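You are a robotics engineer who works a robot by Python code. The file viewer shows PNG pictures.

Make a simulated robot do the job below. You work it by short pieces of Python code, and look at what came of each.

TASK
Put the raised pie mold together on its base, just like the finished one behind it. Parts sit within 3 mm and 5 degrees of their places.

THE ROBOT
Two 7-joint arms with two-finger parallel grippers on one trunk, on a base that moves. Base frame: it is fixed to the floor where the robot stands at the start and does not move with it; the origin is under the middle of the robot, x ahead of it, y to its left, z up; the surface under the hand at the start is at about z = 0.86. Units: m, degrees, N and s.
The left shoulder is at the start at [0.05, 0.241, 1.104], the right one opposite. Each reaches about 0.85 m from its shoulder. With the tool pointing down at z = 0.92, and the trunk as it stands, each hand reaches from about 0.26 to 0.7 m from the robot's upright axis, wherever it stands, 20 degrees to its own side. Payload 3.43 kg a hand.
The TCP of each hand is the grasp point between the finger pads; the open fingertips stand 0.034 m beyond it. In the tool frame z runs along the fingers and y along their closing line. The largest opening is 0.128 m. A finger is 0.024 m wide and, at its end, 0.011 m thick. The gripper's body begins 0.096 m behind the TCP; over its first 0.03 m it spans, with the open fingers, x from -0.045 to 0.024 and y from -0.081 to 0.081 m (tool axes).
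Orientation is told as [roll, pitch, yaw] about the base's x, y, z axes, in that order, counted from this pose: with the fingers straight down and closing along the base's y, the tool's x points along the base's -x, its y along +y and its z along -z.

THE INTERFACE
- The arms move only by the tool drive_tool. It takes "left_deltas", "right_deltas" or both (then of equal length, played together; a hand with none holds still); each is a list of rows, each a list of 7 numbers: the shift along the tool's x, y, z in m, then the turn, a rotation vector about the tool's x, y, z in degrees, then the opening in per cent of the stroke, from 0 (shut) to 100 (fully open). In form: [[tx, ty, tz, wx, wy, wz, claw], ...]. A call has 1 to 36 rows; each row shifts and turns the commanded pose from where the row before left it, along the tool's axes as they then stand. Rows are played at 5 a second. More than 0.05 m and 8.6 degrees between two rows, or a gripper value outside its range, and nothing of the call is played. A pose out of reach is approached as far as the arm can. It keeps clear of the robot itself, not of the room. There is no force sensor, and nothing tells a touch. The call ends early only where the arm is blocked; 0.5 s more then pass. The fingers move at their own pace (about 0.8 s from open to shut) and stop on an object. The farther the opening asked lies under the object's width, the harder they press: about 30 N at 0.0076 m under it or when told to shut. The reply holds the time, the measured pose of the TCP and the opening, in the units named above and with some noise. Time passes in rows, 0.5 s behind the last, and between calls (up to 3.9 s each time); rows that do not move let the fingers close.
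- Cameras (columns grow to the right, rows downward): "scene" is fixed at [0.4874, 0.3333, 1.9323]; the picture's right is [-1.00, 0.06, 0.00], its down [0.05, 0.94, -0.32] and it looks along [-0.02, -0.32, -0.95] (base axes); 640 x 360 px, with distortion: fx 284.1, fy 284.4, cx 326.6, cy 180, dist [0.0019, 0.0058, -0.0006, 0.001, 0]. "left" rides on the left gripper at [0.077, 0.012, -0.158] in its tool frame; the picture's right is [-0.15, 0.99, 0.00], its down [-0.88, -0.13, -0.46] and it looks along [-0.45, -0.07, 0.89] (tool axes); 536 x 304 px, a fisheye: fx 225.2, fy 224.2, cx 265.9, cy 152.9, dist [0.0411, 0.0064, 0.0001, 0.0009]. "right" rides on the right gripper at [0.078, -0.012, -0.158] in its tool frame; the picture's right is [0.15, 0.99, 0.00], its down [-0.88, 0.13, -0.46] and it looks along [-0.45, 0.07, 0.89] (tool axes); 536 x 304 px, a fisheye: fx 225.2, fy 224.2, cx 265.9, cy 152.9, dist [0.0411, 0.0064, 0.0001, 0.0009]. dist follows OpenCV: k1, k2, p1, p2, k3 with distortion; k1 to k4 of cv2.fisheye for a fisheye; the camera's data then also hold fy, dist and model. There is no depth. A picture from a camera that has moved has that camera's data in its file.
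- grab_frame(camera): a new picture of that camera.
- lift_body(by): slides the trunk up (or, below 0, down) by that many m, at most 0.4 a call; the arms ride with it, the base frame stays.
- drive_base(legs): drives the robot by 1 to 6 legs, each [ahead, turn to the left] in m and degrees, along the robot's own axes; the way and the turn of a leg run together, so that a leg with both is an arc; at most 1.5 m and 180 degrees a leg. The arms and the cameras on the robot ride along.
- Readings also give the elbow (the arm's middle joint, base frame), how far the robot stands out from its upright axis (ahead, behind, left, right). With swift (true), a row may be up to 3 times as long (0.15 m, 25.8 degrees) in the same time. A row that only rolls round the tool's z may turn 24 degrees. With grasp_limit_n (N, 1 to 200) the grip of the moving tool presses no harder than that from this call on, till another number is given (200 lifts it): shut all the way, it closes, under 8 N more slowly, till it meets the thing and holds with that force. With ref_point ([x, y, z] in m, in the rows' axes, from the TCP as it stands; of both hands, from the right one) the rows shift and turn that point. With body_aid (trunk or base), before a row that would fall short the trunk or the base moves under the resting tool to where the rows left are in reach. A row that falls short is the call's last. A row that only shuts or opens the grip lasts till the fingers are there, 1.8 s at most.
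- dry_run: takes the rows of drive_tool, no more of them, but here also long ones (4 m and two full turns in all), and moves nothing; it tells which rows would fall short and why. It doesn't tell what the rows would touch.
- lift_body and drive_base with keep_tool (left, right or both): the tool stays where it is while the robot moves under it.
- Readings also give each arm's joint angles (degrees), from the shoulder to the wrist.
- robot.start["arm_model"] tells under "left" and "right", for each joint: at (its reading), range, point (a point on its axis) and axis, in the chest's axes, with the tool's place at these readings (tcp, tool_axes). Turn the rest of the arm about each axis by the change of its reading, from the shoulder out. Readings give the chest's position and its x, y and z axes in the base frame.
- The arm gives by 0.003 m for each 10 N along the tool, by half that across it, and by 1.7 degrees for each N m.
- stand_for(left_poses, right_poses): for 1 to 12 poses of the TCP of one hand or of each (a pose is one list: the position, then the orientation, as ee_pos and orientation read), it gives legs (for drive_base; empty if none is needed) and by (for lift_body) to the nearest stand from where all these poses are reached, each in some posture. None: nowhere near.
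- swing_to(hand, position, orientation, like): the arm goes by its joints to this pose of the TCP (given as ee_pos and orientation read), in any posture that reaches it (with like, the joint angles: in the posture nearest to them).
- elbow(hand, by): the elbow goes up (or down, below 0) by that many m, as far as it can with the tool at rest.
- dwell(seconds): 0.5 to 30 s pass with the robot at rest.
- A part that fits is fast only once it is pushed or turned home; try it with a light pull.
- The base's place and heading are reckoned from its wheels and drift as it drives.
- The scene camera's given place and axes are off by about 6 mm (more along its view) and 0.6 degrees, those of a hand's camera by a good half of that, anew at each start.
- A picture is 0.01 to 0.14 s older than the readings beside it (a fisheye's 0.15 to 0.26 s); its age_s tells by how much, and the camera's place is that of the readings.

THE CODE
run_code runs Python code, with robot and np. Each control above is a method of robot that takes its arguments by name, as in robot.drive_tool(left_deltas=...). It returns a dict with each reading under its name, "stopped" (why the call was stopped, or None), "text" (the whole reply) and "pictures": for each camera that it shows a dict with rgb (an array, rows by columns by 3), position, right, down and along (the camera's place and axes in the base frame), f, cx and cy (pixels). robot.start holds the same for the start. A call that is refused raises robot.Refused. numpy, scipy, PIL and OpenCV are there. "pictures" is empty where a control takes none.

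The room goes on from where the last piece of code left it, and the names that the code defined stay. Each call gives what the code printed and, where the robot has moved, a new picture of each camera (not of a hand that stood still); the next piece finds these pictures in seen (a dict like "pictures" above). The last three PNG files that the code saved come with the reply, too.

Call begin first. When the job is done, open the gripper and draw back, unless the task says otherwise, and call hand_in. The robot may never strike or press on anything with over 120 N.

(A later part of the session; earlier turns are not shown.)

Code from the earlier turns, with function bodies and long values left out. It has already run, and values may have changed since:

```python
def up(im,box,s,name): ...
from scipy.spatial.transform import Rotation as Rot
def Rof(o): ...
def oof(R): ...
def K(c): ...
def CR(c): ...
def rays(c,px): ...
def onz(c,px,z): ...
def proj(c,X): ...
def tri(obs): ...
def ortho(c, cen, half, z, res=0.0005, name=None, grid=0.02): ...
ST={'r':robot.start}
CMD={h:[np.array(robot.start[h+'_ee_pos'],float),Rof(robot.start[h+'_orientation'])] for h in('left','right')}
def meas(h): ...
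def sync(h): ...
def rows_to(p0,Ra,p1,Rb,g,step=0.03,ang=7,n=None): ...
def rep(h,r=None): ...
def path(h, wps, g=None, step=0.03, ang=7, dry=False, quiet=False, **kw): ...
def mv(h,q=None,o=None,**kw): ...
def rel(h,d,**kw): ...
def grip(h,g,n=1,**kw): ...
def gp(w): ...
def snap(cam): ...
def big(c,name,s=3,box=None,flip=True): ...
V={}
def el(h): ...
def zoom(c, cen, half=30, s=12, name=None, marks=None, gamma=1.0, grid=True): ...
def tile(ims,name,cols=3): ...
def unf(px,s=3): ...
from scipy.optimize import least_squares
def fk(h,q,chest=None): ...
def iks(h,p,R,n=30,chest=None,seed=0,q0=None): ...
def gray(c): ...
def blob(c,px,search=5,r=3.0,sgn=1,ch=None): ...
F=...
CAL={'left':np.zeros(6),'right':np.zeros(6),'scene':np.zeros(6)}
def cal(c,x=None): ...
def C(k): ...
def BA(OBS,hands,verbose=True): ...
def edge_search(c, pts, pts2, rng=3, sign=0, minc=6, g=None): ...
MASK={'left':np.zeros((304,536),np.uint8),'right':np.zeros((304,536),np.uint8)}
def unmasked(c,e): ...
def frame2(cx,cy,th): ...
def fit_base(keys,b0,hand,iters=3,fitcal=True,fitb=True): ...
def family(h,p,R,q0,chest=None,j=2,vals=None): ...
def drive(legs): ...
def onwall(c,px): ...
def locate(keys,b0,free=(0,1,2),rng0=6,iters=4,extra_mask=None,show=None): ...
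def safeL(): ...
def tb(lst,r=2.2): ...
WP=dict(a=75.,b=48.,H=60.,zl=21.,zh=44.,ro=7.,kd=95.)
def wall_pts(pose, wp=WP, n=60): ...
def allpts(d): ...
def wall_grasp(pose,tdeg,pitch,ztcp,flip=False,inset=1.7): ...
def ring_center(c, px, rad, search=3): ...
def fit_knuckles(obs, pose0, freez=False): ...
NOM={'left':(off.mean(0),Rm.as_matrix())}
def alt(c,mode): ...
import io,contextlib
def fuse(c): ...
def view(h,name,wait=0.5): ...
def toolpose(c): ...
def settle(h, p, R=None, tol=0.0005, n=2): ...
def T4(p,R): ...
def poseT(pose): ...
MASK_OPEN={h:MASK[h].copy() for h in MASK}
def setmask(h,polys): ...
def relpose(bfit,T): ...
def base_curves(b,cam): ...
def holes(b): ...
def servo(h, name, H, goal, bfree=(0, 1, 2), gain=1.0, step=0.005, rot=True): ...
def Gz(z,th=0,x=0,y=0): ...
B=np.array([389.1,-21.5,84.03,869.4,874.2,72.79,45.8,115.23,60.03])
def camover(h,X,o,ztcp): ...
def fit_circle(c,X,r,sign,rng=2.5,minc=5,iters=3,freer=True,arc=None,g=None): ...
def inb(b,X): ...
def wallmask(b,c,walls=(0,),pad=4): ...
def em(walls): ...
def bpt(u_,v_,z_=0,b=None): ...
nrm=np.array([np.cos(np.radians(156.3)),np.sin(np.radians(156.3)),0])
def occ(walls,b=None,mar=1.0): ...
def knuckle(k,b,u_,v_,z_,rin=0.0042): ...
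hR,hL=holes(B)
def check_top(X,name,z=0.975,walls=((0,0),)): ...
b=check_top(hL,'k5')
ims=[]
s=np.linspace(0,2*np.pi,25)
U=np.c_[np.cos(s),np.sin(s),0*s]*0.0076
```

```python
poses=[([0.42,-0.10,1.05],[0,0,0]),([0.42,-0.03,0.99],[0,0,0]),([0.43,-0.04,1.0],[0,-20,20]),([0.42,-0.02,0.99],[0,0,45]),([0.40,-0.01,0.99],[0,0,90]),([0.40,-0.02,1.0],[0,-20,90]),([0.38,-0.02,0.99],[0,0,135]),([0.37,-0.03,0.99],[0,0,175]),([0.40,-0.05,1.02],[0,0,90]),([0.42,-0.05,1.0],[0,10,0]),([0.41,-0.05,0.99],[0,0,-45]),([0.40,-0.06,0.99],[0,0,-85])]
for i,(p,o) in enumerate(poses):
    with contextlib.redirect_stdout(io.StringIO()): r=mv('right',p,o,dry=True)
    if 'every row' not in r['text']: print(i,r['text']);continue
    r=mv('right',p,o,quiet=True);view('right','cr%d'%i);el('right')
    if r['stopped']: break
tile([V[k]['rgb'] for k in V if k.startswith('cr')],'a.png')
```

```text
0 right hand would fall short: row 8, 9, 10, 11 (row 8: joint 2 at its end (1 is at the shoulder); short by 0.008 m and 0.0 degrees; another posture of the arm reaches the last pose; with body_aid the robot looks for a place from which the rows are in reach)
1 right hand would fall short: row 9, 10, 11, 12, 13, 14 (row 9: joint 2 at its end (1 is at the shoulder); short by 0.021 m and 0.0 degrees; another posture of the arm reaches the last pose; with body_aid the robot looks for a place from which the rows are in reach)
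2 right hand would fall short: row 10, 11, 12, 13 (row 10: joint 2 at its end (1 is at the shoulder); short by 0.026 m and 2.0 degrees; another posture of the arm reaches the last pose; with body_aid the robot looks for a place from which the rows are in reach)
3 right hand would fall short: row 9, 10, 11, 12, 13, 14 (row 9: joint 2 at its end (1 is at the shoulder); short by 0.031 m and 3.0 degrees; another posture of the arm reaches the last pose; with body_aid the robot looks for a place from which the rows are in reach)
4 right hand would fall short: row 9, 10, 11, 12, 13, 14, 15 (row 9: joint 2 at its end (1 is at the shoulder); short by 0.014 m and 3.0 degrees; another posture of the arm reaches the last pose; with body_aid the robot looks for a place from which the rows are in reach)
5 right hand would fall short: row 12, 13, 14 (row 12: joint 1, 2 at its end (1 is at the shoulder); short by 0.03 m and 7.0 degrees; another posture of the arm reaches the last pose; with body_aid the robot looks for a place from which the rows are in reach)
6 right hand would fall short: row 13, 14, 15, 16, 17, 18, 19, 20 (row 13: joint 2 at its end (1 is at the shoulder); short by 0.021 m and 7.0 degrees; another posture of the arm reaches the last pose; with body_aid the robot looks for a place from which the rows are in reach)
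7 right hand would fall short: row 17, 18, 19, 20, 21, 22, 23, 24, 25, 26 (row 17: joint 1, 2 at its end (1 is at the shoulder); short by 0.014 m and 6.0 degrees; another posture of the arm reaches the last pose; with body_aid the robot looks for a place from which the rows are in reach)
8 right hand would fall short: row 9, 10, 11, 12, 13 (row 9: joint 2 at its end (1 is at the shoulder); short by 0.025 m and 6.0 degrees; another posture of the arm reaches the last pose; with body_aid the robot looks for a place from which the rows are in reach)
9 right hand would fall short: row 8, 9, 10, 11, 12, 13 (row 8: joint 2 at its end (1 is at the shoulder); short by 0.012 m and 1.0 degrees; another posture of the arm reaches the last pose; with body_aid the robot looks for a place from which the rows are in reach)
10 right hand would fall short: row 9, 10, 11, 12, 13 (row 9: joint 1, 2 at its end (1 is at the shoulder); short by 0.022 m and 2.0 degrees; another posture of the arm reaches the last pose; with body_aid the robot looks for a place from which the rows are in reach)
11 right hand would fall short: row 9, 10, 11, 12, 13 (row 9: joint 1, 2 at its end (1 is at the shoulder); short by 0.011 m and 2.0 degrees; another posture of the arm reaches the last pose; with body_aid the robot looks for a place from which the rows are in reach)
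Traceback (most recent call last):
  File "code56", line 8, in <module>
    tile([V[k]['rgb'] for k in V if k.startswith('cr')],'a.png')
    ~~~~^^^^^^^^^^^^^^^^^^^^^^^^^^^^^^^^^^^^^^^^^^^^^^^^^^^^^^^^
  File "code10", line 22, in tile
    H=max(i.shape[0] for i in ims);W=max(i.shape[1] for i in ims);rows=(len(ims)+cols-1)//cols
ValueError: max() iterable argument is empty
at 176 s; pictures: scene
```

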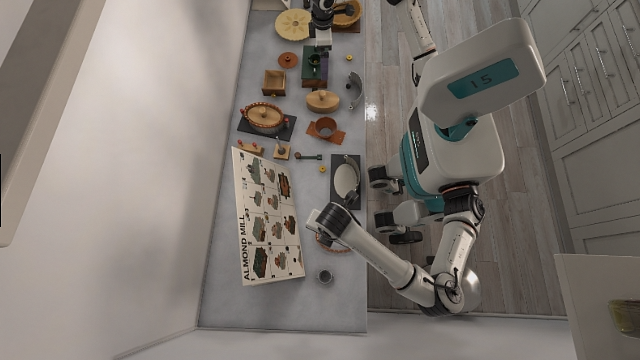

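```python
CH=np.array([0.017,-0.0658,1.1003])
print(ST['r']['right_joint angles'])
for p,o in[([0.278,-0.42,0.915],[0,0,-97]),([0.278,-0.42,0.915],[0,0,83]),([0.438,-0.027,0.925],[0,0,84]),([0.438,-0.027,0.925],[0,0,-96]),([0.42,-0.33,1.15],[0,-10,0]),([0.79,-0.18,0.94],[0,-45,0])]:
    print(p,o)
    for q,pts in sorted(iks('right',np.array(p),Rof(o),24,CH),key=lambda s:s[0][0]): print('  ',np.round(q),pts[3].round(2))
```

```text
[-31.8, 128.5, 54.3, 87.4, 122.2, -104.9, 29.6]
[0.278, -0.42, 0.915] [0, 0, -97]
   [ -26.   82.   43.  140.   98. -106.  144.] [ 0.07 -0.62  1.07]
   [  -8.   76.   27.  140.   96. -112.  144.] [ 0.08 -0.61  1.03]
   [  4. 146. -19. 140. -51.  45. -62.] [ 0.07 -0.49  1.35]
   [  5. 145. -19. 140. 128. -45. 119.] [ 0.07 -0.49  1.35]
   [ 44. 100. -34. 140. -78.  91. -39.] [ 0.05 -0.61  1.14]
   [101.  96. -87. 140. -80.  99. -37.] [ 0.06 -0.62  1.1 ]
   [ 165.  101. -147.  140.   97. -109.  144.] [ 0.07 -0.61  1.05]
[0.278, -0.42, 0.915] [0, 0, 83]
   [ -19.   80.   36.  140.   97. -108.  -36.] [ 0.07 -0.61  1.06]
   [  5. 146. -19. 140. -52.  45. 119.] [ 0.07 -0.49  1.35]
   [ 13. 127. -17. 140. -66.  63. 132.] [ 0.04 -0.56  1.28]
   [ 27. 108. -22. 140. -75.  82. 139.] [ 0.04 -0.6   1.19]
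   [ 79.  96. -66. 140. -80.  97. 142.] [ 0.05 -0.62  1.11]
   [153. -21. 136. 140.  51.  45.  20.] [ 0.21 -0.21  1.36]
[0.438, -0.027, 0.925] [0, 0, 84]
   [  78.    1.  -64.   87.   75. -114.   -4.] [ 0.37 -0.3   1.04]
   [  84.    4.  -72.   87.   83. -108.   -2.] [ 0.38 -0.31  1.07]
   [  85.    4.  -73.   87.   84. -107.   -2.] [ 0.38 -0.31  1.08]
   [  88.    5.  -76.   87.   87. -103.   -2.] [ 0.38 -0.31  1.09]
   [  88.    5.  -76.   87.   87. -103.   -2.] [ 0.38 -0.31  1.09]
   [101.   6. -92.  87. 101. -90.  -3.] [ 0.37 -0.32  1.16]
   [103.   6. -94.  87. 103. -88.  -3.] [ 0.37 -0.32  1.17]
   [ 121.    1. -116.   87.  -56.   70.  169.] [ 0.34 -0.3   1.25]
[0.438, -0.027, 0.925] [0, 0, -96]
   [  78.    1.  -64.   87. -105.  114.   -4.] [ 0.37 -0.3   1.04]
   [ 83.   4. -71.  87. -98. 108.  -2.] [ 0.38 -0.31  1.07]
   [ 98.   6. -89.  87. -82.  93.  -3.] [ 0.37 -0.32  1.15]
   [101.   6. -92.  87. -79.  90.  -3.] [ 0.37 -0.32  1.16]
   [ 120.    1. -115.   87.  -56.   71.  -11.] [ 0.34 -0.3   1.25]
   [ 137.  -11. -136.   87.  -26.   56.  -29.] [ 0.28 -0.24  1.31]
   [ 141.  -15. -141.   87.  162.  -54.  145.] [ 0.27 -0.22  1.32]
[0.42, -0.33, 1.15] [0, -10, 0]
   [-22. 133.  55. 100. 128. -95.  43.] [ 0.16 -0.52  1.3 ]
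   [-14. 138.  43. 100. 133. -90.  38.] [ 0.14 -0.51  1.33]
   [ -6. 147.  29. 100. 143. -82.  30.] [ 0.11 -0.47  1.36]
   [ 125.   52.  -81.  100.  112. -115.   55.] [ 0.23 -0.54  1.22]
   [ 125.   52.  -81.  100.  -68.  115. -125.] [ 0.23 -0.54  1.22]
   [ 127.   52.  -84.  100.  -67.  114. -126.] [ 0.23 -0.54  1.23]
   [ 131.   52.  -88.  100.  -66.  112. -127.] [ 0.22 -0.54  1.23]
   [ 132.   52.  -90.  100.  115. -111.   53.] [ 0.22 -0.54  1.24]
[0.79, -0.18, 0.94] [0, -45, 0]
   [  66.  -16.    3.   50.  163.   71. -172.] [ 0.35 -0.22  1.  ]
   [  66.  -16.    3.   49.  163.   71. -172.] [ 0.35 -0.22  1.  ]
   [ 67. -22.  17.  50. -28. -69.   2.] [ 0.34 -0.2   1.  ]
   [ 68.  -2. -27.  50.   9. -72.  23.] [ 0.36 -0.29  1.  ]
   [ 78.   8. -59.  50.  35. -66.  37.] [ 0.37 -0.33  1.05]
   [  80.    9.  -65.   50. -140.   65. -141.] [ 0.37 -0.34  1.06]
   [ 84.  10. -73.  50.  46. -62.  42.] [ 0.37 -0.34  1.07]
   [ 108.    5. -134.   50.   97.  -38.   53.] [ 0.37 -0.32  1.18]
at 176 s; pictures: none, as the robot has not moved
```

```python
mv('right',[0.42,-0.42,1.16],[0,-15,0])
r=robot.swing_to(hand='right',position=[0.42,-0.38,1.15],orientation=[0,-20,0],like=[126,62,-88,105,108,-105,55]);ST['r']=r;print(r['text'])
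r=robot.dwell(seconds=0.5);ST['r']=r;CMD['right']=[np.array([0.42,-0.38,1.15]),Rof([0,-20,0])];rep('right')
```

```text
right t 177.3 pos [0.4197, -0.4209, 1.1627] ori [0.2, -15.0, -0.1] gap 0.1282 err mm [-0.3 -0.9  2.7] stopped None
time: 182.6
left_ee_pos: [0.4684, 0.2178, 1.0999]
left_orientation: [-0.1, -0.1, 60.0]
left_finger_gap: 0.0001
left_joint angles: [130.4, 46.5, -105.0, 87.2, -63.3, 106.2, -79.7]
left_elbow: [0.2425, 0.3892, 1.2416]
right_ee_pos: [0.4203, -0.3798, 1.15]
right_orientation: [0.3, -20.0, 0.1]
right_finger_gap: 0.1282
right_joint angles: [127.0, 64.0, -79.7, 108.2, 105.9, -111.5, 48.3]
right_elbow: [0.1916, -0.576, 1.1963]
trunk travel left (down, up): [-0.272, 0.129]
robot x, y, heading: [0.0184, -0.0671, 0.7]
stands out: [0.522, 0.28, 0.521, 0.577]
chest position: [0.0165, -0.0658, 1.1001]
chest axes: [[1.0, 0.0088, 0.0001], [-0.0088, 1.0, 0.0001], [-0.0001, -0.0001, 1.0]]
right t 183.1 pos [0.4204, -0.3796, 1.15] ori [0.3, -20.0, 0.1] gap 0.1282 err mm [0.4 0.4 0. ] stopped None
at 183 s; pictures: scene, right
```

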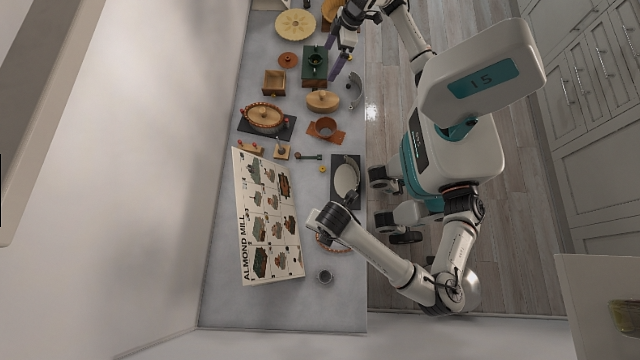

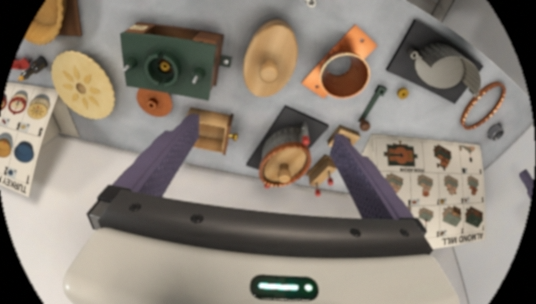

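```python
def okdry(h,p,o):
    with contextlib.redirect_stdout(io.StringIO()): r=mv(h,p,o,dry=True)
    if 'every row' not in r['text']: print('DRY',p,r['text']);return False
    return True
for i,(p,o) in enumerate(poses):
    if not okdry('right',p,o): continue
    r=mv('right',p,o,quiet=True);view('right','cr%d'%i);el('right')
    if r['stopped']: break
tile([V[k]['rgb'] for k in V if k.startswith('cr')],'a.png')
```

```text
elbow [0.3416, -0.3848, 1.2299] q [115.7, 18.9, -87.6, 93.6, 115.3, -98.7, 77.8] out [0.523, 0.28, 0.522, 0.379] chest [0.0165, -0.0652, 1.101]
  elbow [0.3589, -0.3224, 1.2139] q [111.1, 7.7, -91.9, 89.2, 111.0, -91.3, 82.0] out [0.522, 0.28, 0.522, 0.315] chest [0.0165, -0.0651, 1.1007]
  elbow [0.3457, -0.3676, 1.2284] q [114.8, 15.5, -91.8, 107.8, 95.2, -81.6, 73.7] out [0.523, 0.28, 0.522, 0.354] chest [0.0169, -0.0656, 1.0996]
  elbow [0.3651, -0.3147, 1.1996] q [108.7, 5.6, -88.9, 87.2, 108.5, -93.6, 37.5] out [0.523, 0.28, 0.522, 0.304] chest [0.0169, -0.0656, 1.0996]
  elbow [0.3662, -0.3071, 1.188] q [105.6, 4.3, -84.6, 89.7, 105.7, -96.3, -2.5] out [0.523, 0.28, 0.522, 0.301] chest [0.0175, -0.0654, 1.1023]
  elbow [0.3642, -0.3908, 1.1533] q [100.0, 19.9, -78.4, 103.8, 104.0, -82.4, -3.1] out [0.523, 0.28, 0.522, 0.386] chest [0.0169, -0.0654, 1.1]
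  elbow [0.3683, -0.3129, 1.1771] q [103.7, 5.9, -81.2, 95.2, 104.5, -98.8, -43.1] out [0.523, 0.28, 0.521, 0.304] chest [0.0169, -0.0654, 1.0995]
  elbow [0.3738, -0.3226, 1.1623] q [100.9, 7.4, -77.8, 99.0, 102.8, -101.5, -80.7] out [0.523, 0.28, 0.521, 0.315] chest [0.0174, -0.0655, 1.1003]
  elbow [0.3627, -0.3428, 1.2051] q [109.5, 10.9, -83.2, 93.5, 109.8, -98.8, -4.4] out [0.523, 0.28, 0.521, 0.334] chest [0.0171, -0.065, 1.0992]
  elbow [0.3544, -0.3326, 1.2189] q [112.6, 9.0, -95.5, 82.3, 122.0, -94.0, 73.3] out [0.523, 0.28, 0.522, 0.328] chest [0.0177, -0.0657, 1.0998]
  elbow [0.336, -0.3385, 1.258] q [121.2, 10.2, -102.6, 94.3, 120.3, -82.3, 124.0] out [0.523, 0.28, 0.522, 0.333] chest [0.0177, -0.0657, 1.0997]
  elbow [0.3165, -0.3432, 1.2844] q [127.8, 10.5, -109.1, 97.5, 126.3, -76.8, 161.8] out [0.523, 0.28, 0.522, 0.337] chest [0.0177, -0.0657, 1.0994]
at 211 s; pictures: scene, right, a.png
```

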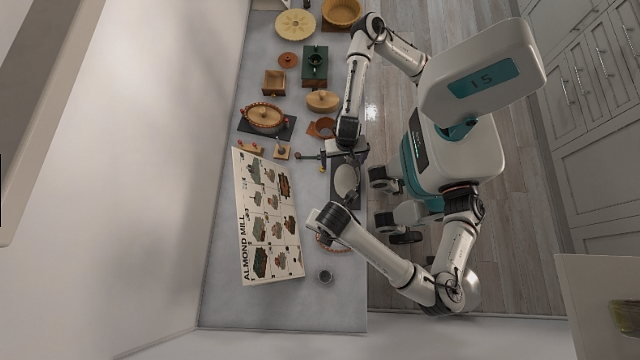

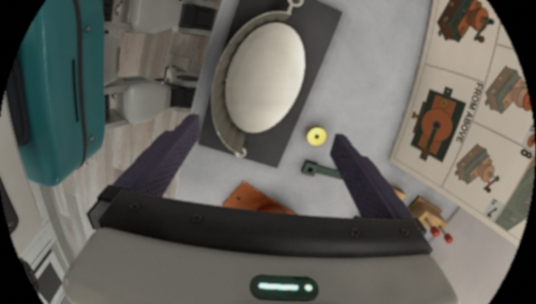

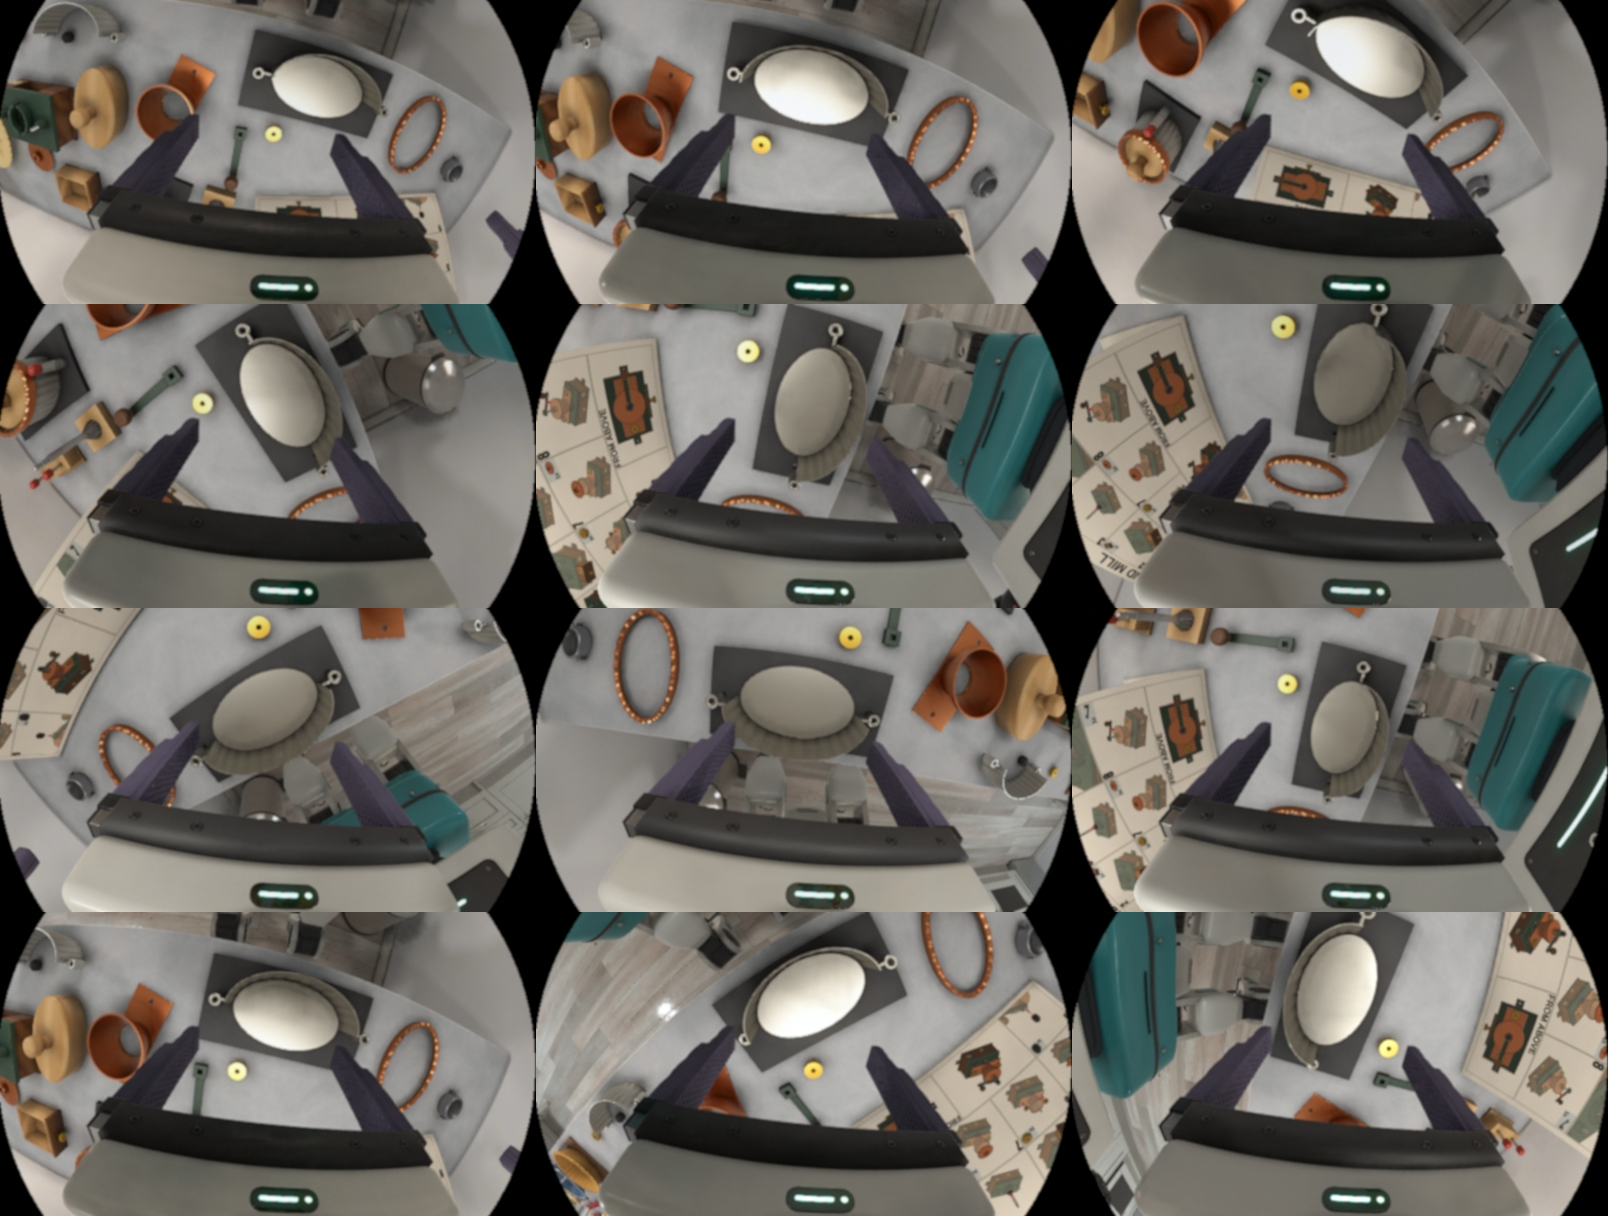

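```python
ks=[k for k in V if V[k]['hand']=='right' and 'tcp' in V[k]]
off=np.array([V[k]['Rt'].T@(V[k]['position']-V[k]['tcp']) for k in ks]);Rs=Rot.from_matrix([V[k]['Rt'].T@CR(V[k]) for k in ks]);Rm=Rs.mean()
print(off.mean(0),off.std(0));NOM['right']=(off.mean(0),Rm.as_matrix())
kr=[k for k in V if k.startswith('cr')]
for k in kr: V[k]=fuse(V[k])
B[:4]=[389.1,-22.2,84.05,869.2]
PT={'nut':F['nut']+[0.0008,-0.0003,0.0003],'kl':bpt(-95.1,-0.2,24),'kh':bpt(95.3,0.5,48.5)}
def detect(search):
    O=[]
    for k in kr:
        for f in PT:
            p0=proj(C(k),PT[f]);
            if not unmasked(V[k],p0)[0]: continue
            p,s=blob(V[k],p0[0],search,2.4)
            if p is not None and s>3: O.append((k,f,p))
    return O
for search in(6,3,2):
    O=detect(search)
    s=least_squares(lambda x:np.r_[np.concatenate([proj(cal(V[k],x),PT[f])[0]-p for k,f,p in O]),x[:3]/20,x[3:]/2],CAL['right'],loss='cauchy',f_scale=0.7)
    CAL['right']=s.x;print(len(O),s.x,np.median(np.abs(s.fun)))
MASK['right']=MASK_OPEN['right']
def calib(keys,hand,b0,O,iters=3):
    b=np.array(b0,float);x=CAL[hand].copy();dv=np.zeros((len(keys),6));oc=occ([(0,0)],mar=2.0)
    for it in range(iters):
        E=[]
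        for i,k in enumerate(keys):
            c=cal(V[k],x+dv[i]);L=[]
            for j,(X,N,sg) in enumerate(base_curves(b,c)):
                e,n,ok=edge_search(c,proj(c,X),proj(c,X+N*.002),3 if it==0 else 2,sg,4)
                d=X-c['position'];d/=np.linalg.norm(d,axis=1)[:,None]
                ok&=unmasked(c,e)&((d*N).sum(1)>-0.03)&oc(k,j,X,e)
                if j==0: ok&=((X-bpt(0,0))@frame2(0,0,b[2])[2]<0)
                L.append((e,n,ok))
            E.append(L)
        def res(z):
            bb=z[:9];xx=z[9:15];nut=z[15:18];d=z[18:].reshape(-1,6);r=[];cur=base_curves(bb,None)
            pts={'nut':nut/1e3,'kl':bpt(-95.1,-0.2,24,bb),'kh':bpt(95.3,0.5,48.5,bb)}
            for i,k in enumerate(keys):
                c=cal(V[k],xx+d[i])
                for (X,N,sg),(e,n,ok) in zip(cur,E[i]):
                    if ok.any(): r.append(((proj(c,X[ok])-e[ok])*n[ok]).sum(1))
                for o in O:
                    if o[0]==k: r.append((proj(c,pts[o[1]])[0]-o[2])*(2 if o[1]=='nut' else 1))
            r.append((d/np.array([.4,.4,.4,.08,.08,.08])).ravel()*0.4);r.append(np.r_[xx[:3]/5,xx[3:]/.6]*.4)
            r.append((bb-np.array(b0))/np.array([.7,.7,.2,.7,1,.5,.5,.5,.5])*0.4)
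            return np.concatenate(r)
        s=least_squares(res,np.r_[b,x,PT['nut']*1e3,dv.ravel()],loss='soft_l1',f_scale=0.4,max_nfev=12)
        b=s.x[:9];x=s.x[9:15];dv=s.x[18:].reshape(-1,6)
        print(np.round(b,2),np.round(x,2),np.round(s.x[15:18],1),'rms',np.sqrt(np.mean(s.fun**2)))
    print('sd',np.round((np.sqrt(np.diag(np.linalg.inv(s.jac.T@s.jac)))*0.4)[:18],2));print(np.round(dv,2))
    return b,x
BR,CAL['right']=calib(kr,'right',B,O)
c=C('cr11');tips=np.array([toolpose(V['cr11'])[0]+toolpose(V['cr11'])[1]@np.array([x,y,0.034]) for x in(-.012,.012) for y in(-.064,.064)])
zoom(c,(265,100),(100,70),7,'a.png',marks=np.vstack([proj(c,X) for X,N,sg in base_curves(BR,c)]+[proj(c,tips)]));print(proj(c,tips))
```

```text
[ 0.0779 -0.0113 -0.1584] [0.0009 0.0009 0.0006]
33 [-3.2013 -0.4266 -4.6982 -0.1457  0.5369  0.2612] 0.22387782995585326
33 [-3.2013 -0.4266 -4.6982 -0.1457  0.5369  0.2612] 0.22387801576724087
34 [-3.0404 -0.2099 -4.5792 -0.1038  0.5072  0.2577] 0.22475794614822167
[388.93 -22.5   84.06 868.76 874.2   73.    46.15 115.17  59.97] [-1.39 -1.88 -4.66 -0.38  0.21  0.15] [475.9 -79.9 873.6] rms 0.12054824233520307
[388.95 -22.49  84.06 868.8  874.2   73.    46.15 115.17  59.96] [-1.43 -1.86 -4.69 -0.38  0.22  0.15] [475.9 -79.9 873.6] rms 0.12033901744438262
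[388.95 -22.49  84.06 868.8  874.2   73.    46.15 115.17  59.96] [-1.43 -1.86 -4.69 -0.38  0.22  0.15] [475.9 -79.9 873.6] rms 0.12033315695545022
sd [0.21 0.2  0.16 0.72 1.   0.1  0.07 0.13 0.07 0.43 0.55 0.69 0.08 0.1  0.15 0.28 0.31 0.8 ]
[[ 0.07 -0.05 -0.18  0.01  0.02  0.02]
 [ 0.33  0.01  0.34 -0.    0.04  0.01]
 [-0.   -0.01  0.09 -0.01  0.    0.03]
 [-0.23 -0.01  0.13 -0.   -0.04 -0.01]
 [ 0.03 -0.16 -0.13  0.04  0.05 -0.08]
 [-0.    0.34  0.02 -0.05 -0.02  0.02]
 [-0.17 -0.02 -0.37  0.01 -0.03 -0.01]
 [-0.1   0.83 -0.13 -0.08 -0.03 -0.02]
 [ 0.12 -0.13 -0.17  0.04  0.01  0.03]
 [-0.29 -0.15  0.02  0.02 -0.06  0.  ]
 [ 0.25 -0.19  0.72 -0.01  0.08 -0.04]
 [-0.    0.04 -0.04  0.01  0.    0.02]]
[[199.4782 137.7486]
 [327.6397 154.4297]
 [200.1306 114.4167]
 [333.9958 132.7404]]
at 211 s; pictures: a.png
```

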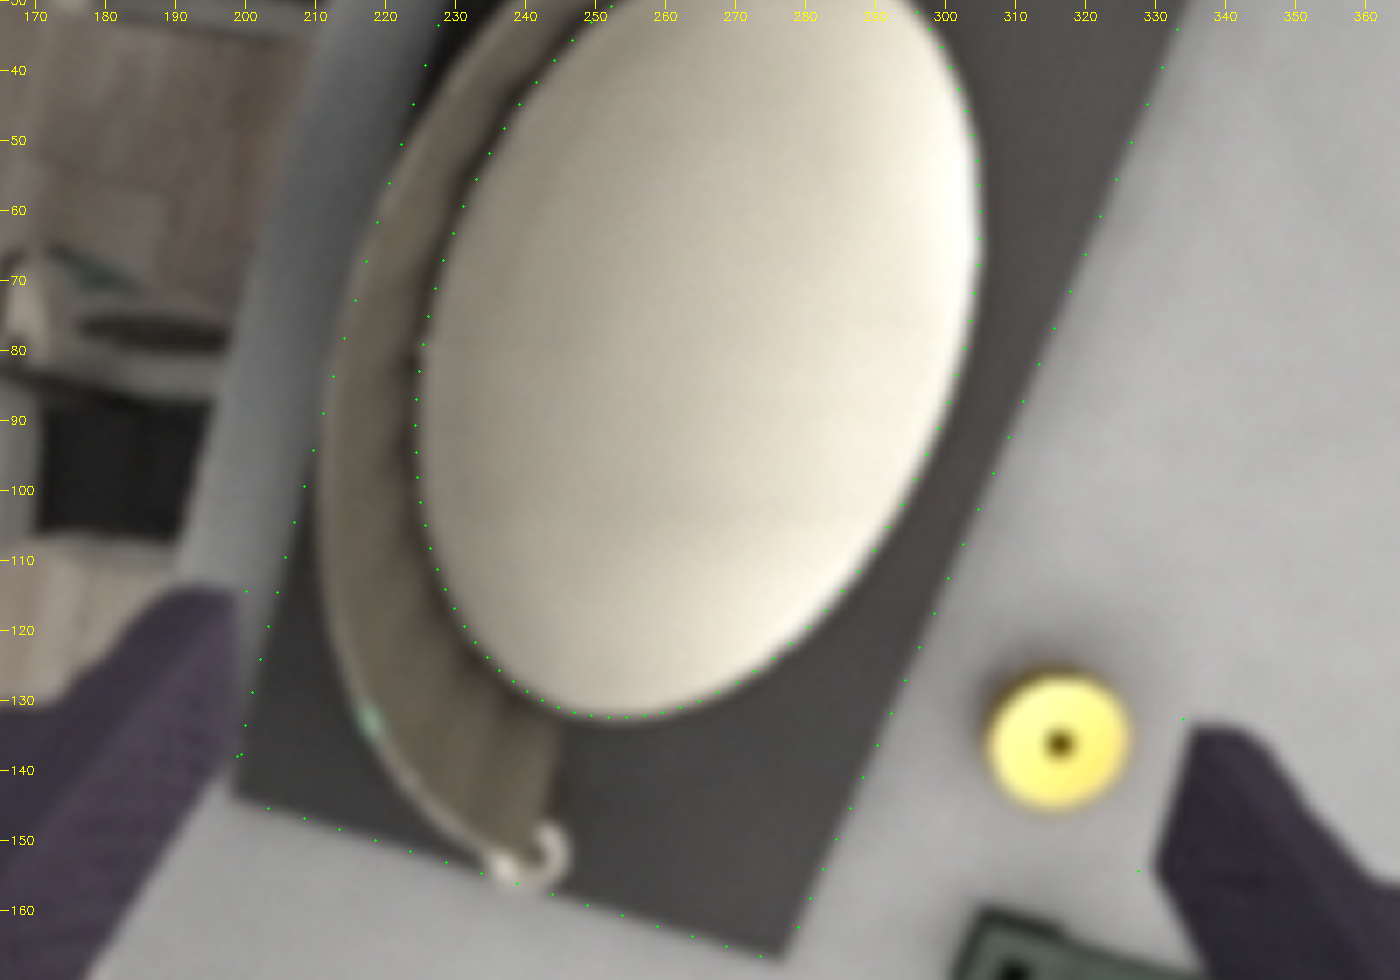

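```python
B[:4]=[389.0,-22.35,84.05,869.0]
grip('right',gp(0.03))
mv('right',[0.42,-0.20,1.04],[0,0,-30]);el('right')
for i,(p,o) in enumerate([([0.40,-0.36,1.03],[0,0,0]),([0.38,-0.48,1.03],[0,0,0]),([0.31,-0.43,1.0],[0,0,-50]),([0.28,-0.42,0.99],[0,0,-97])]):
    if not okdry('right',p,o): continue
    mv('right',p,o);el('right');view('right','wr%d'%i)
tile([V[k]['rgb'] for k in V if k.startswith('wr')],'a.png',2)
```

```text
right t 212.6 pos [0.4003, -0.0594, 0.9901] ori [0.1, -0.1, -85.0] gap 0.0301 err mm [0.3 0.6 0.1] stopped None
right t 214.7 pos [0.4202, -0.198, 1.0407] ori [-0.1, 0.1, -29.8] gap 0.0301 err mm [0.2 2.  0.7] stopped None
  elbow [0.2893, -0.4693, 1.2488] q [125.5, 35.4, -100.9, 103.9, 120.2, -93.3, 96.9] out [0.523, 0.28, 0.522, 0.468] chest [0.0175, -0.0653, 1.0999]
right t 216.5 pos [0.3998, -0.3584, 1.0289] ori [0.0, -0.2, 0.2] gap 0.0301 err mm [-0.2  1.6 -1.1] stopped None
  elbow [0.2023, -0.5741, 1.1886] q [124.8, 63.2, -100.2, 112.7, 112.5, -103.2, 51.1] out [0.523, 0.28, 0.523, 0.574] chest [0.0171, -0.0655, 1.1033]
right t 218.4 pos [0.3802, -0.4785, 1.0291] ori [0.3, -0.3, 0.1] gap 0.0301 err mm [ 0.2  1.5 -0.9] stopped None
  elbow [0.1358, -0.6061, 1.1406] q [124.6, 79.6, -97.6, 107.9, 104.8, -112.7, 31.3] out [0.523, 0.28, 0.522, 0.603] chest [0.0171, -0.0656, 1.1034]
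right t 220.8 pos [0.3121, -0.4306, 0.9985] ori [0.1, -0.3, -49.9] gap 0.0301 err mm [ 2.1 -0.6 -1.5] stopped None
  elbow [0.104, -0.6115, 1.121] q [123.3, 87.0, -94.4, 128.4, 109.9, -111.2, 95.6] out [0.522, 0.28, 0.522, 0.612] chest [0.0169, -0.0657, 1.1034]
right t 223.2 pos [0.2805, -0.418, 0.9908] ori [-0.2, -0.1, -96.8] gap 0.0301 err mm [0.5 2.  0.8] stopped None
  elbow [0.0883, -0.6154, 1.1124] q [121.1, 90.7, -90.6, 135.2, 112.5, -111.4, 146.2] out [0.523, 0.28, 0.522, 0.614] chest [0.0172, -0.0657, 1.1034]
at 224 s; pictures: scene, right, a.png
```

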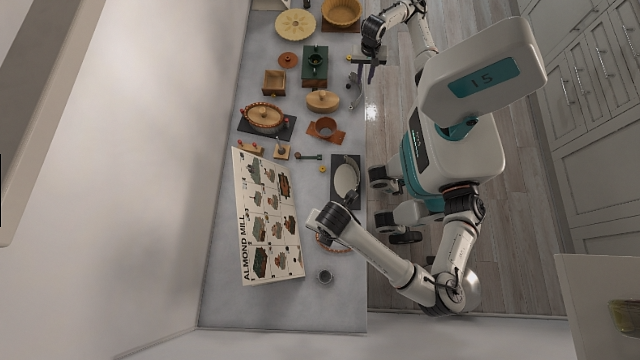

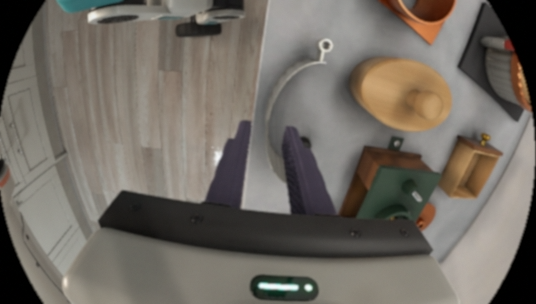

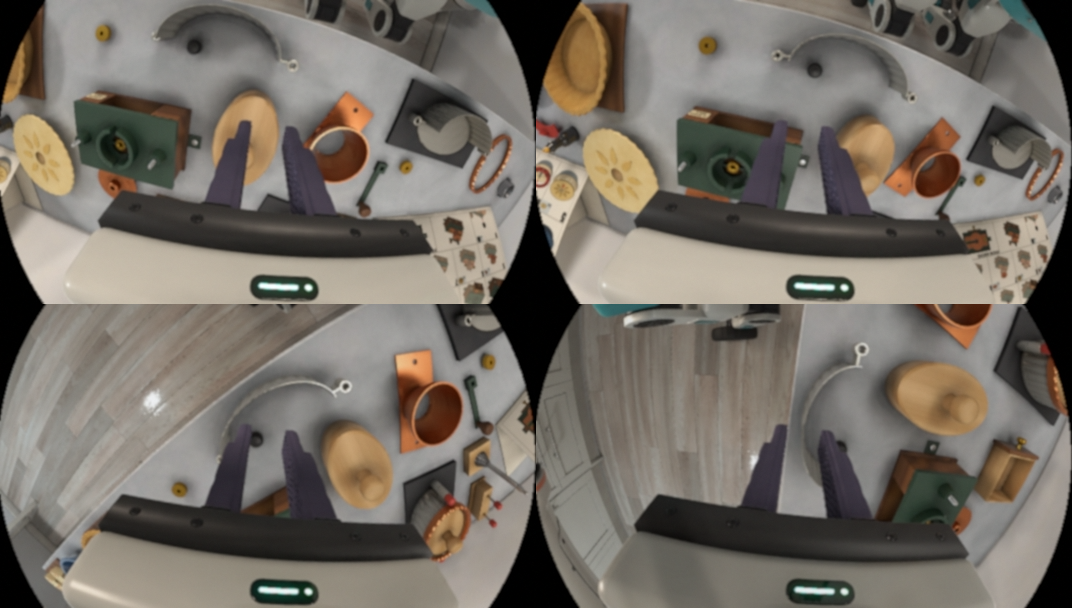

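```python
hi=tb([('wr0',(292.5,66)),('wr1',(375.5,97.5)),('wr2',(345.5,82.5)),('wr3',(326,45.5))],2.6)
lo=tb([('wr0',(128,38)),('wr1',(243,56)),('r1',unf((989,680)))],2.4)
lo2=tb([('wr0',(128,38)),('wr1',(243,56))],2.4)
print(hi,lo,lo2,np.linalg.norm((hi[0]-lo2[0])[:2]),sep='\n')
m=(lo2[0]+hi[0])/2;d=hi[0]-lo2[0]
PR=[m[0]*1e3,m[1]*1e3,np.degrees(np.arctan2(d[1],d[0])),858];print(PR)
tile([zoom(V[k],proj(C(k),[0.31,-0.425,0.89])[0],(95,75),5,marks=proj(C(k),allpts(wall_pts(PR)))) for k in('wr0','wr1','wr2','wr3')],'a.png',2)
```

```text
(array([ 0.3394, -0.3333,  0.9078]), [array([0.2, 0.2]), array([0. , 0.7]), array([-0.1, -0.2]), array([-0.9,  0.4])])
(array([ 0.3119, -0.5111,  0.9609]), [array([ 5.8, -8.4]), array([ 3.5, -0. ]), array([-10.5,   9.8])])
(array([ 0.3165, -0.5145,  0.9658]), [array([ 0.6, -4.1]), array([-1. ,  4.4])])
0.18264841232305679
[np.float64(327.91001443643233), np.float64(-423.87236588832775), np.float64(82.80028468855339), 858]
at 224 s; pictures: a.png
```

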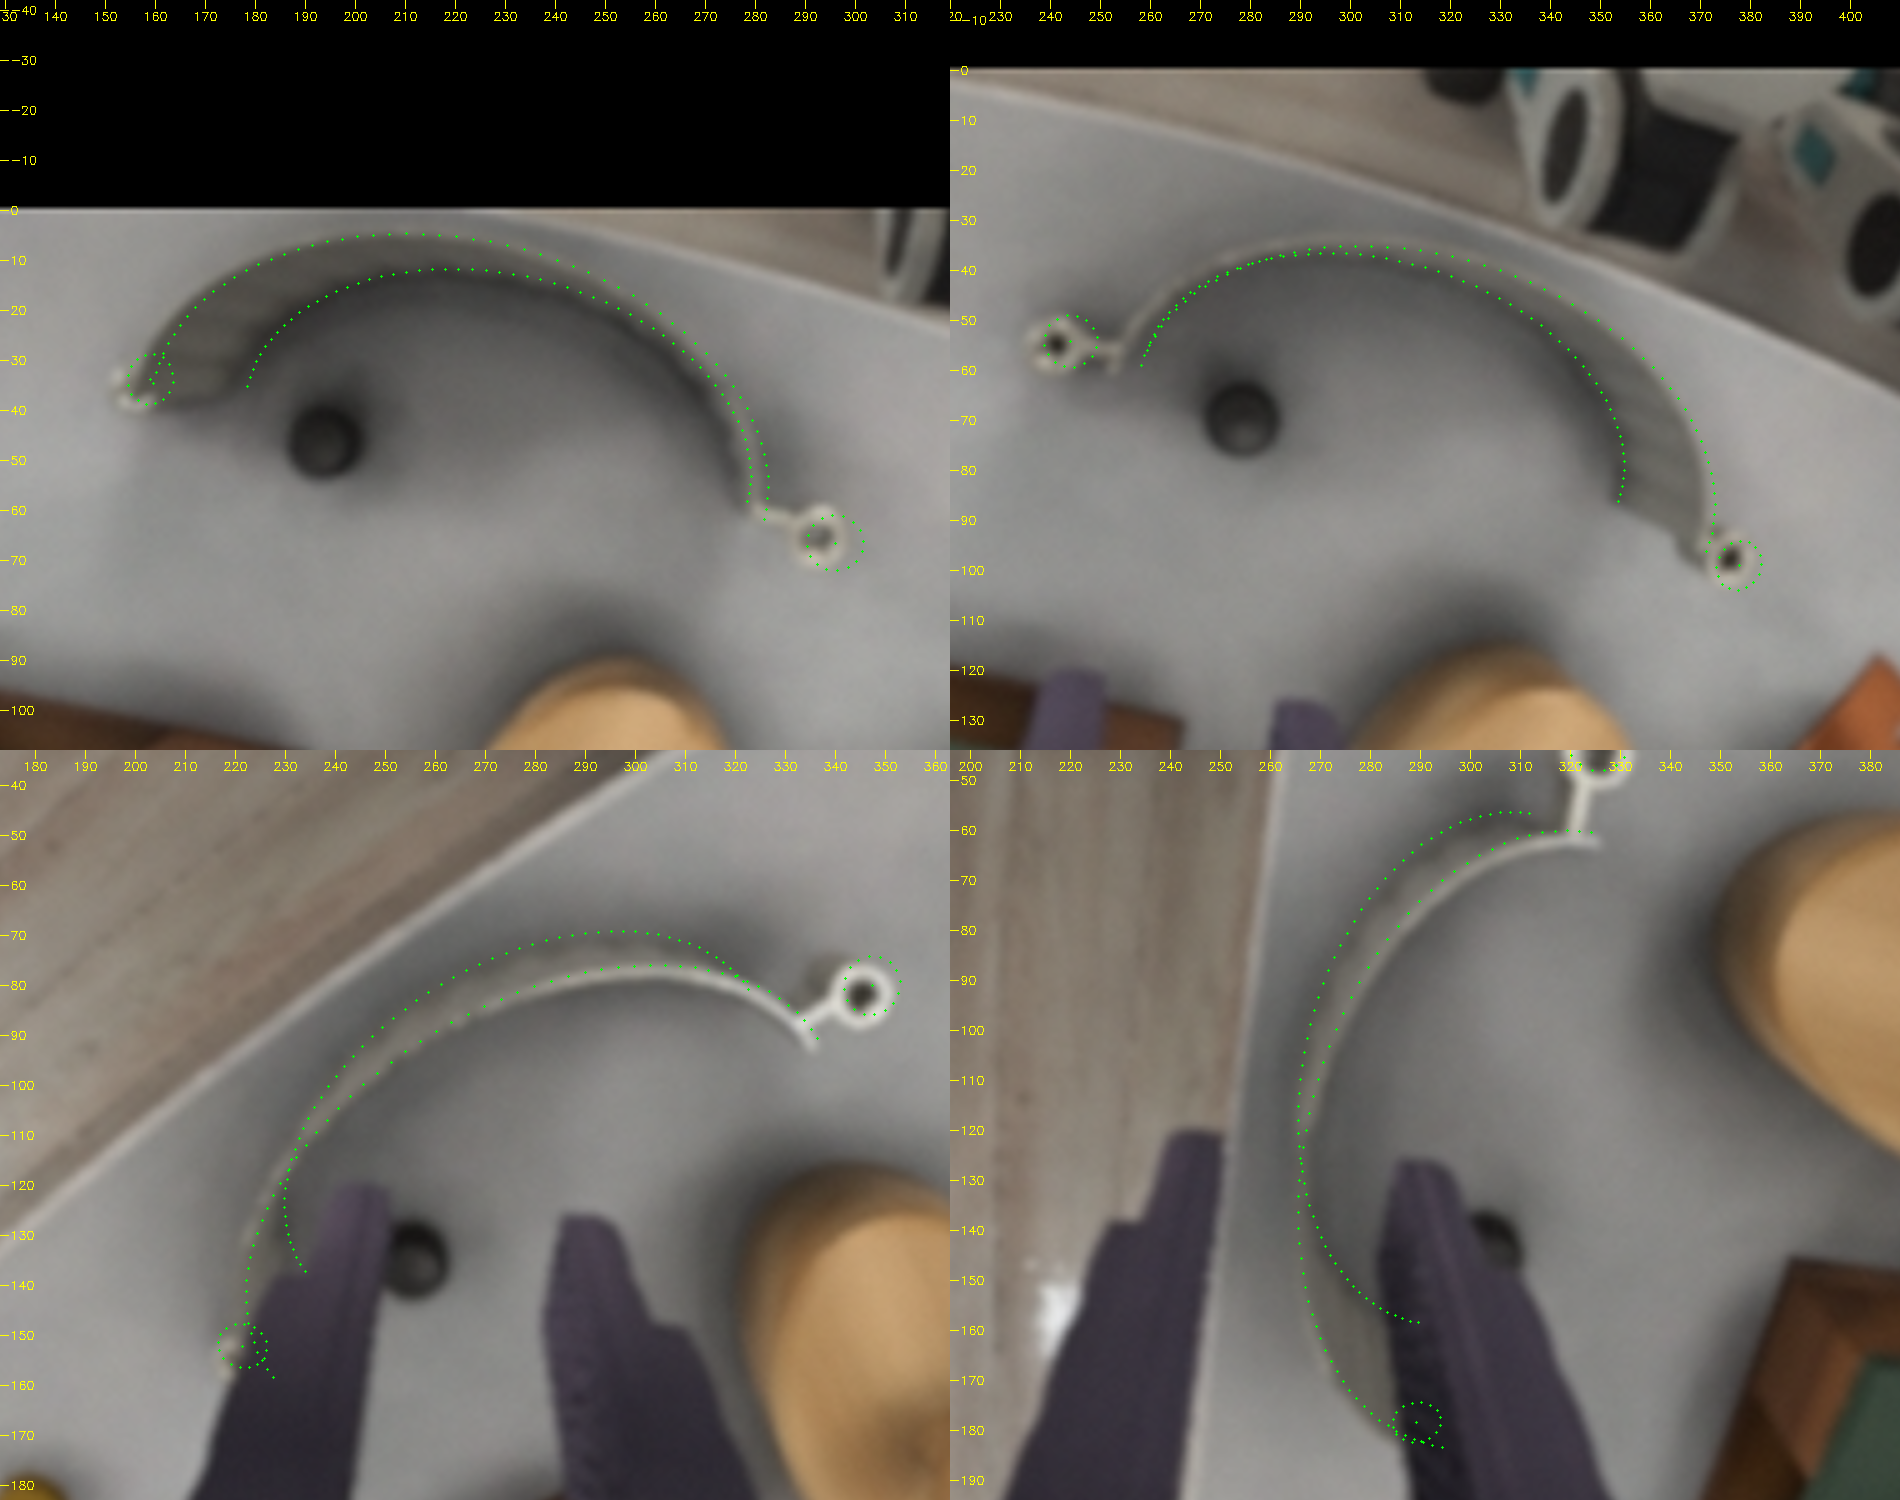

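```python
ob=[]
for k,n,p in[('wr0','kh',(292.5,66)),('wr1','kh',(375.5,97.5)),('wr2','kh',(345.5,82.5)),('wr3','kh',(326,45.5)),('wr1','kl',(241.3,55))]:
    ob.append((C(k),n,blob(V[k],p,2,2.8)[0],1 if n=='kh' else 2))
PR=fit_knuckles(ob,PR,True)
PR=fit_knuckles(ob,PR[:3]+[858.5])
pg,Rg,psi=wall_grasp(PR,90,0,0.914,flip=True,inset=0.3);print(pg,psi)
mv('right',pg+[0,0,0.055],Rg,step=0.015);view('right','wr4')
c=C('wr4');zoom(c,(285,115),(70,90),6,'a.png',marks=proj(c,allpts(wall_pts(PR))));
```

```text
[ 328.38 -427.6    83.27  859.1 ] [ 0.3  0.3 -0.   0.8 -0.1 -0.2 -0.7  0.1 -0.1 -0. ]
[ 328.46 -427.58   83.25  858.5 ] [ 0.2  0.4 -0.2  0.8 -0.2 -0.2 -0.7  0.1 -0.  -0. ]
[ 0.2801 -0.4219  0.914 ] 263.2538246906062
right t 224.4 pos [0.281, -0.4225, 0.9689] ori [-0.2, -0.1, -96.7] gap 0.0301 err mm [ 0.9 -0.6 -0.1] stopped None
at 225 s; pictures: scene, right, a.png
```

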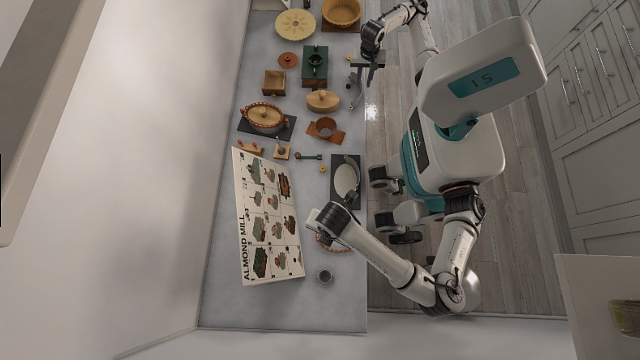

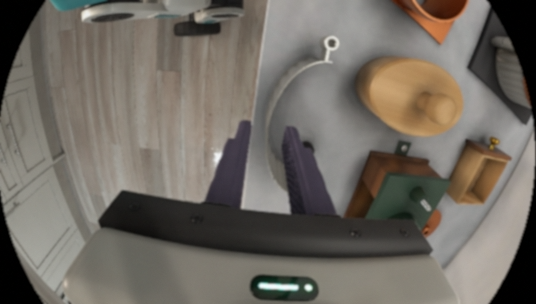

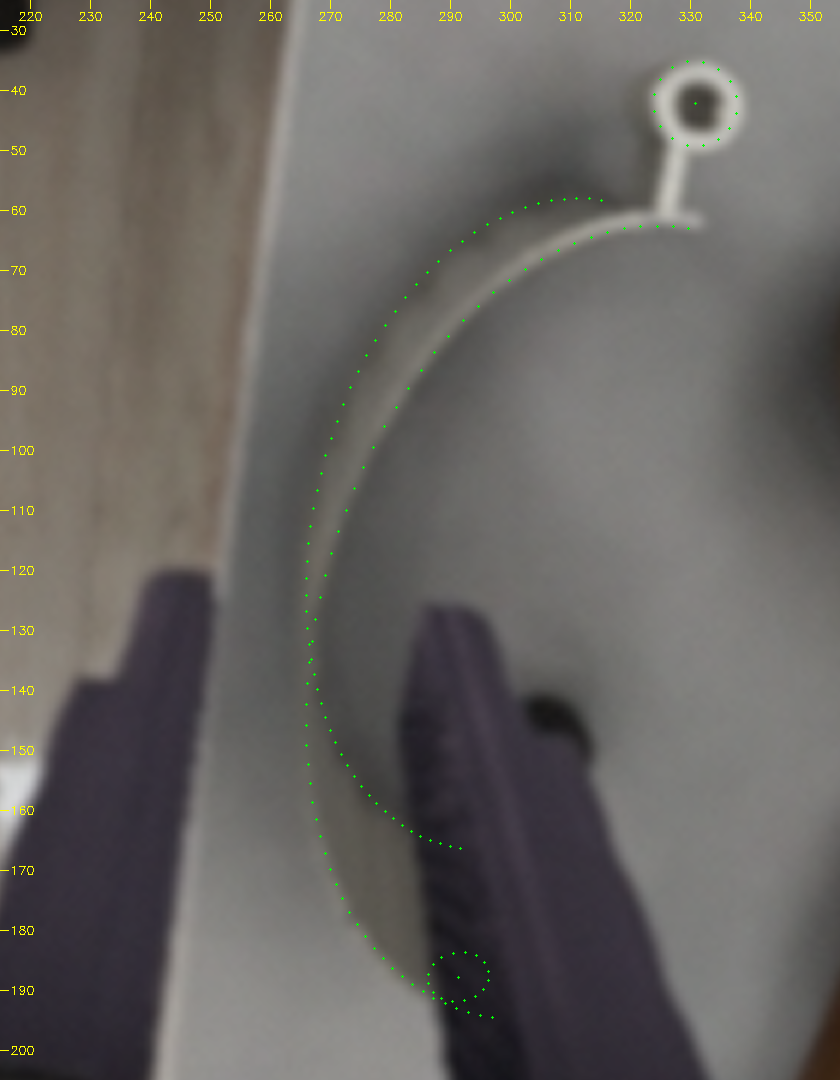

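```python
mv('right',pg+[0,0,0.02],step=0.012,quiet=True);mv('right',pg,step=0.007);el('right');view('right','wr5')
grip('right',gp(0.010));grip('right',0,2);view('right','wr6')
tile([zoom(C(k),(295,135),(70,90),6,marks=proj(C(k),allpts(wall_pts(PR)))) for k in('wr5','wr6')],'a.png',2)
```

```text
right t 226.8 pos [0.2808, -0.4214, 0.9153] ori [-0.2, -0.1, -96.7] gap 0.0301 err mm [0.7 0.5 1.3] stopped None
  elbow [0.0598, -0.6176, 1.0947] q [110.8, 96.3, -97.7, 140.0, 98.7, -100.2, 141.9] out [0.522, 0.28, 0.522, 0.615] chest [0.017, -0.0658, 1.1034]
right t 228.1 pos [0.2807, -0.4219, 0.9157] ori [-0.2, -0.1, -96.7] gap 0.0101 err mm [ 0.6 -0.   1.7] stopped None
right t 228.9 pos [0.2807, -0.4219, 0.9158] ori [-0.1, -0.1, -96.7] gap 0.0034 err mm [ 0.6 -0.   1.8] stopped None
at 229 s; pictures: scene, right, a.png
```

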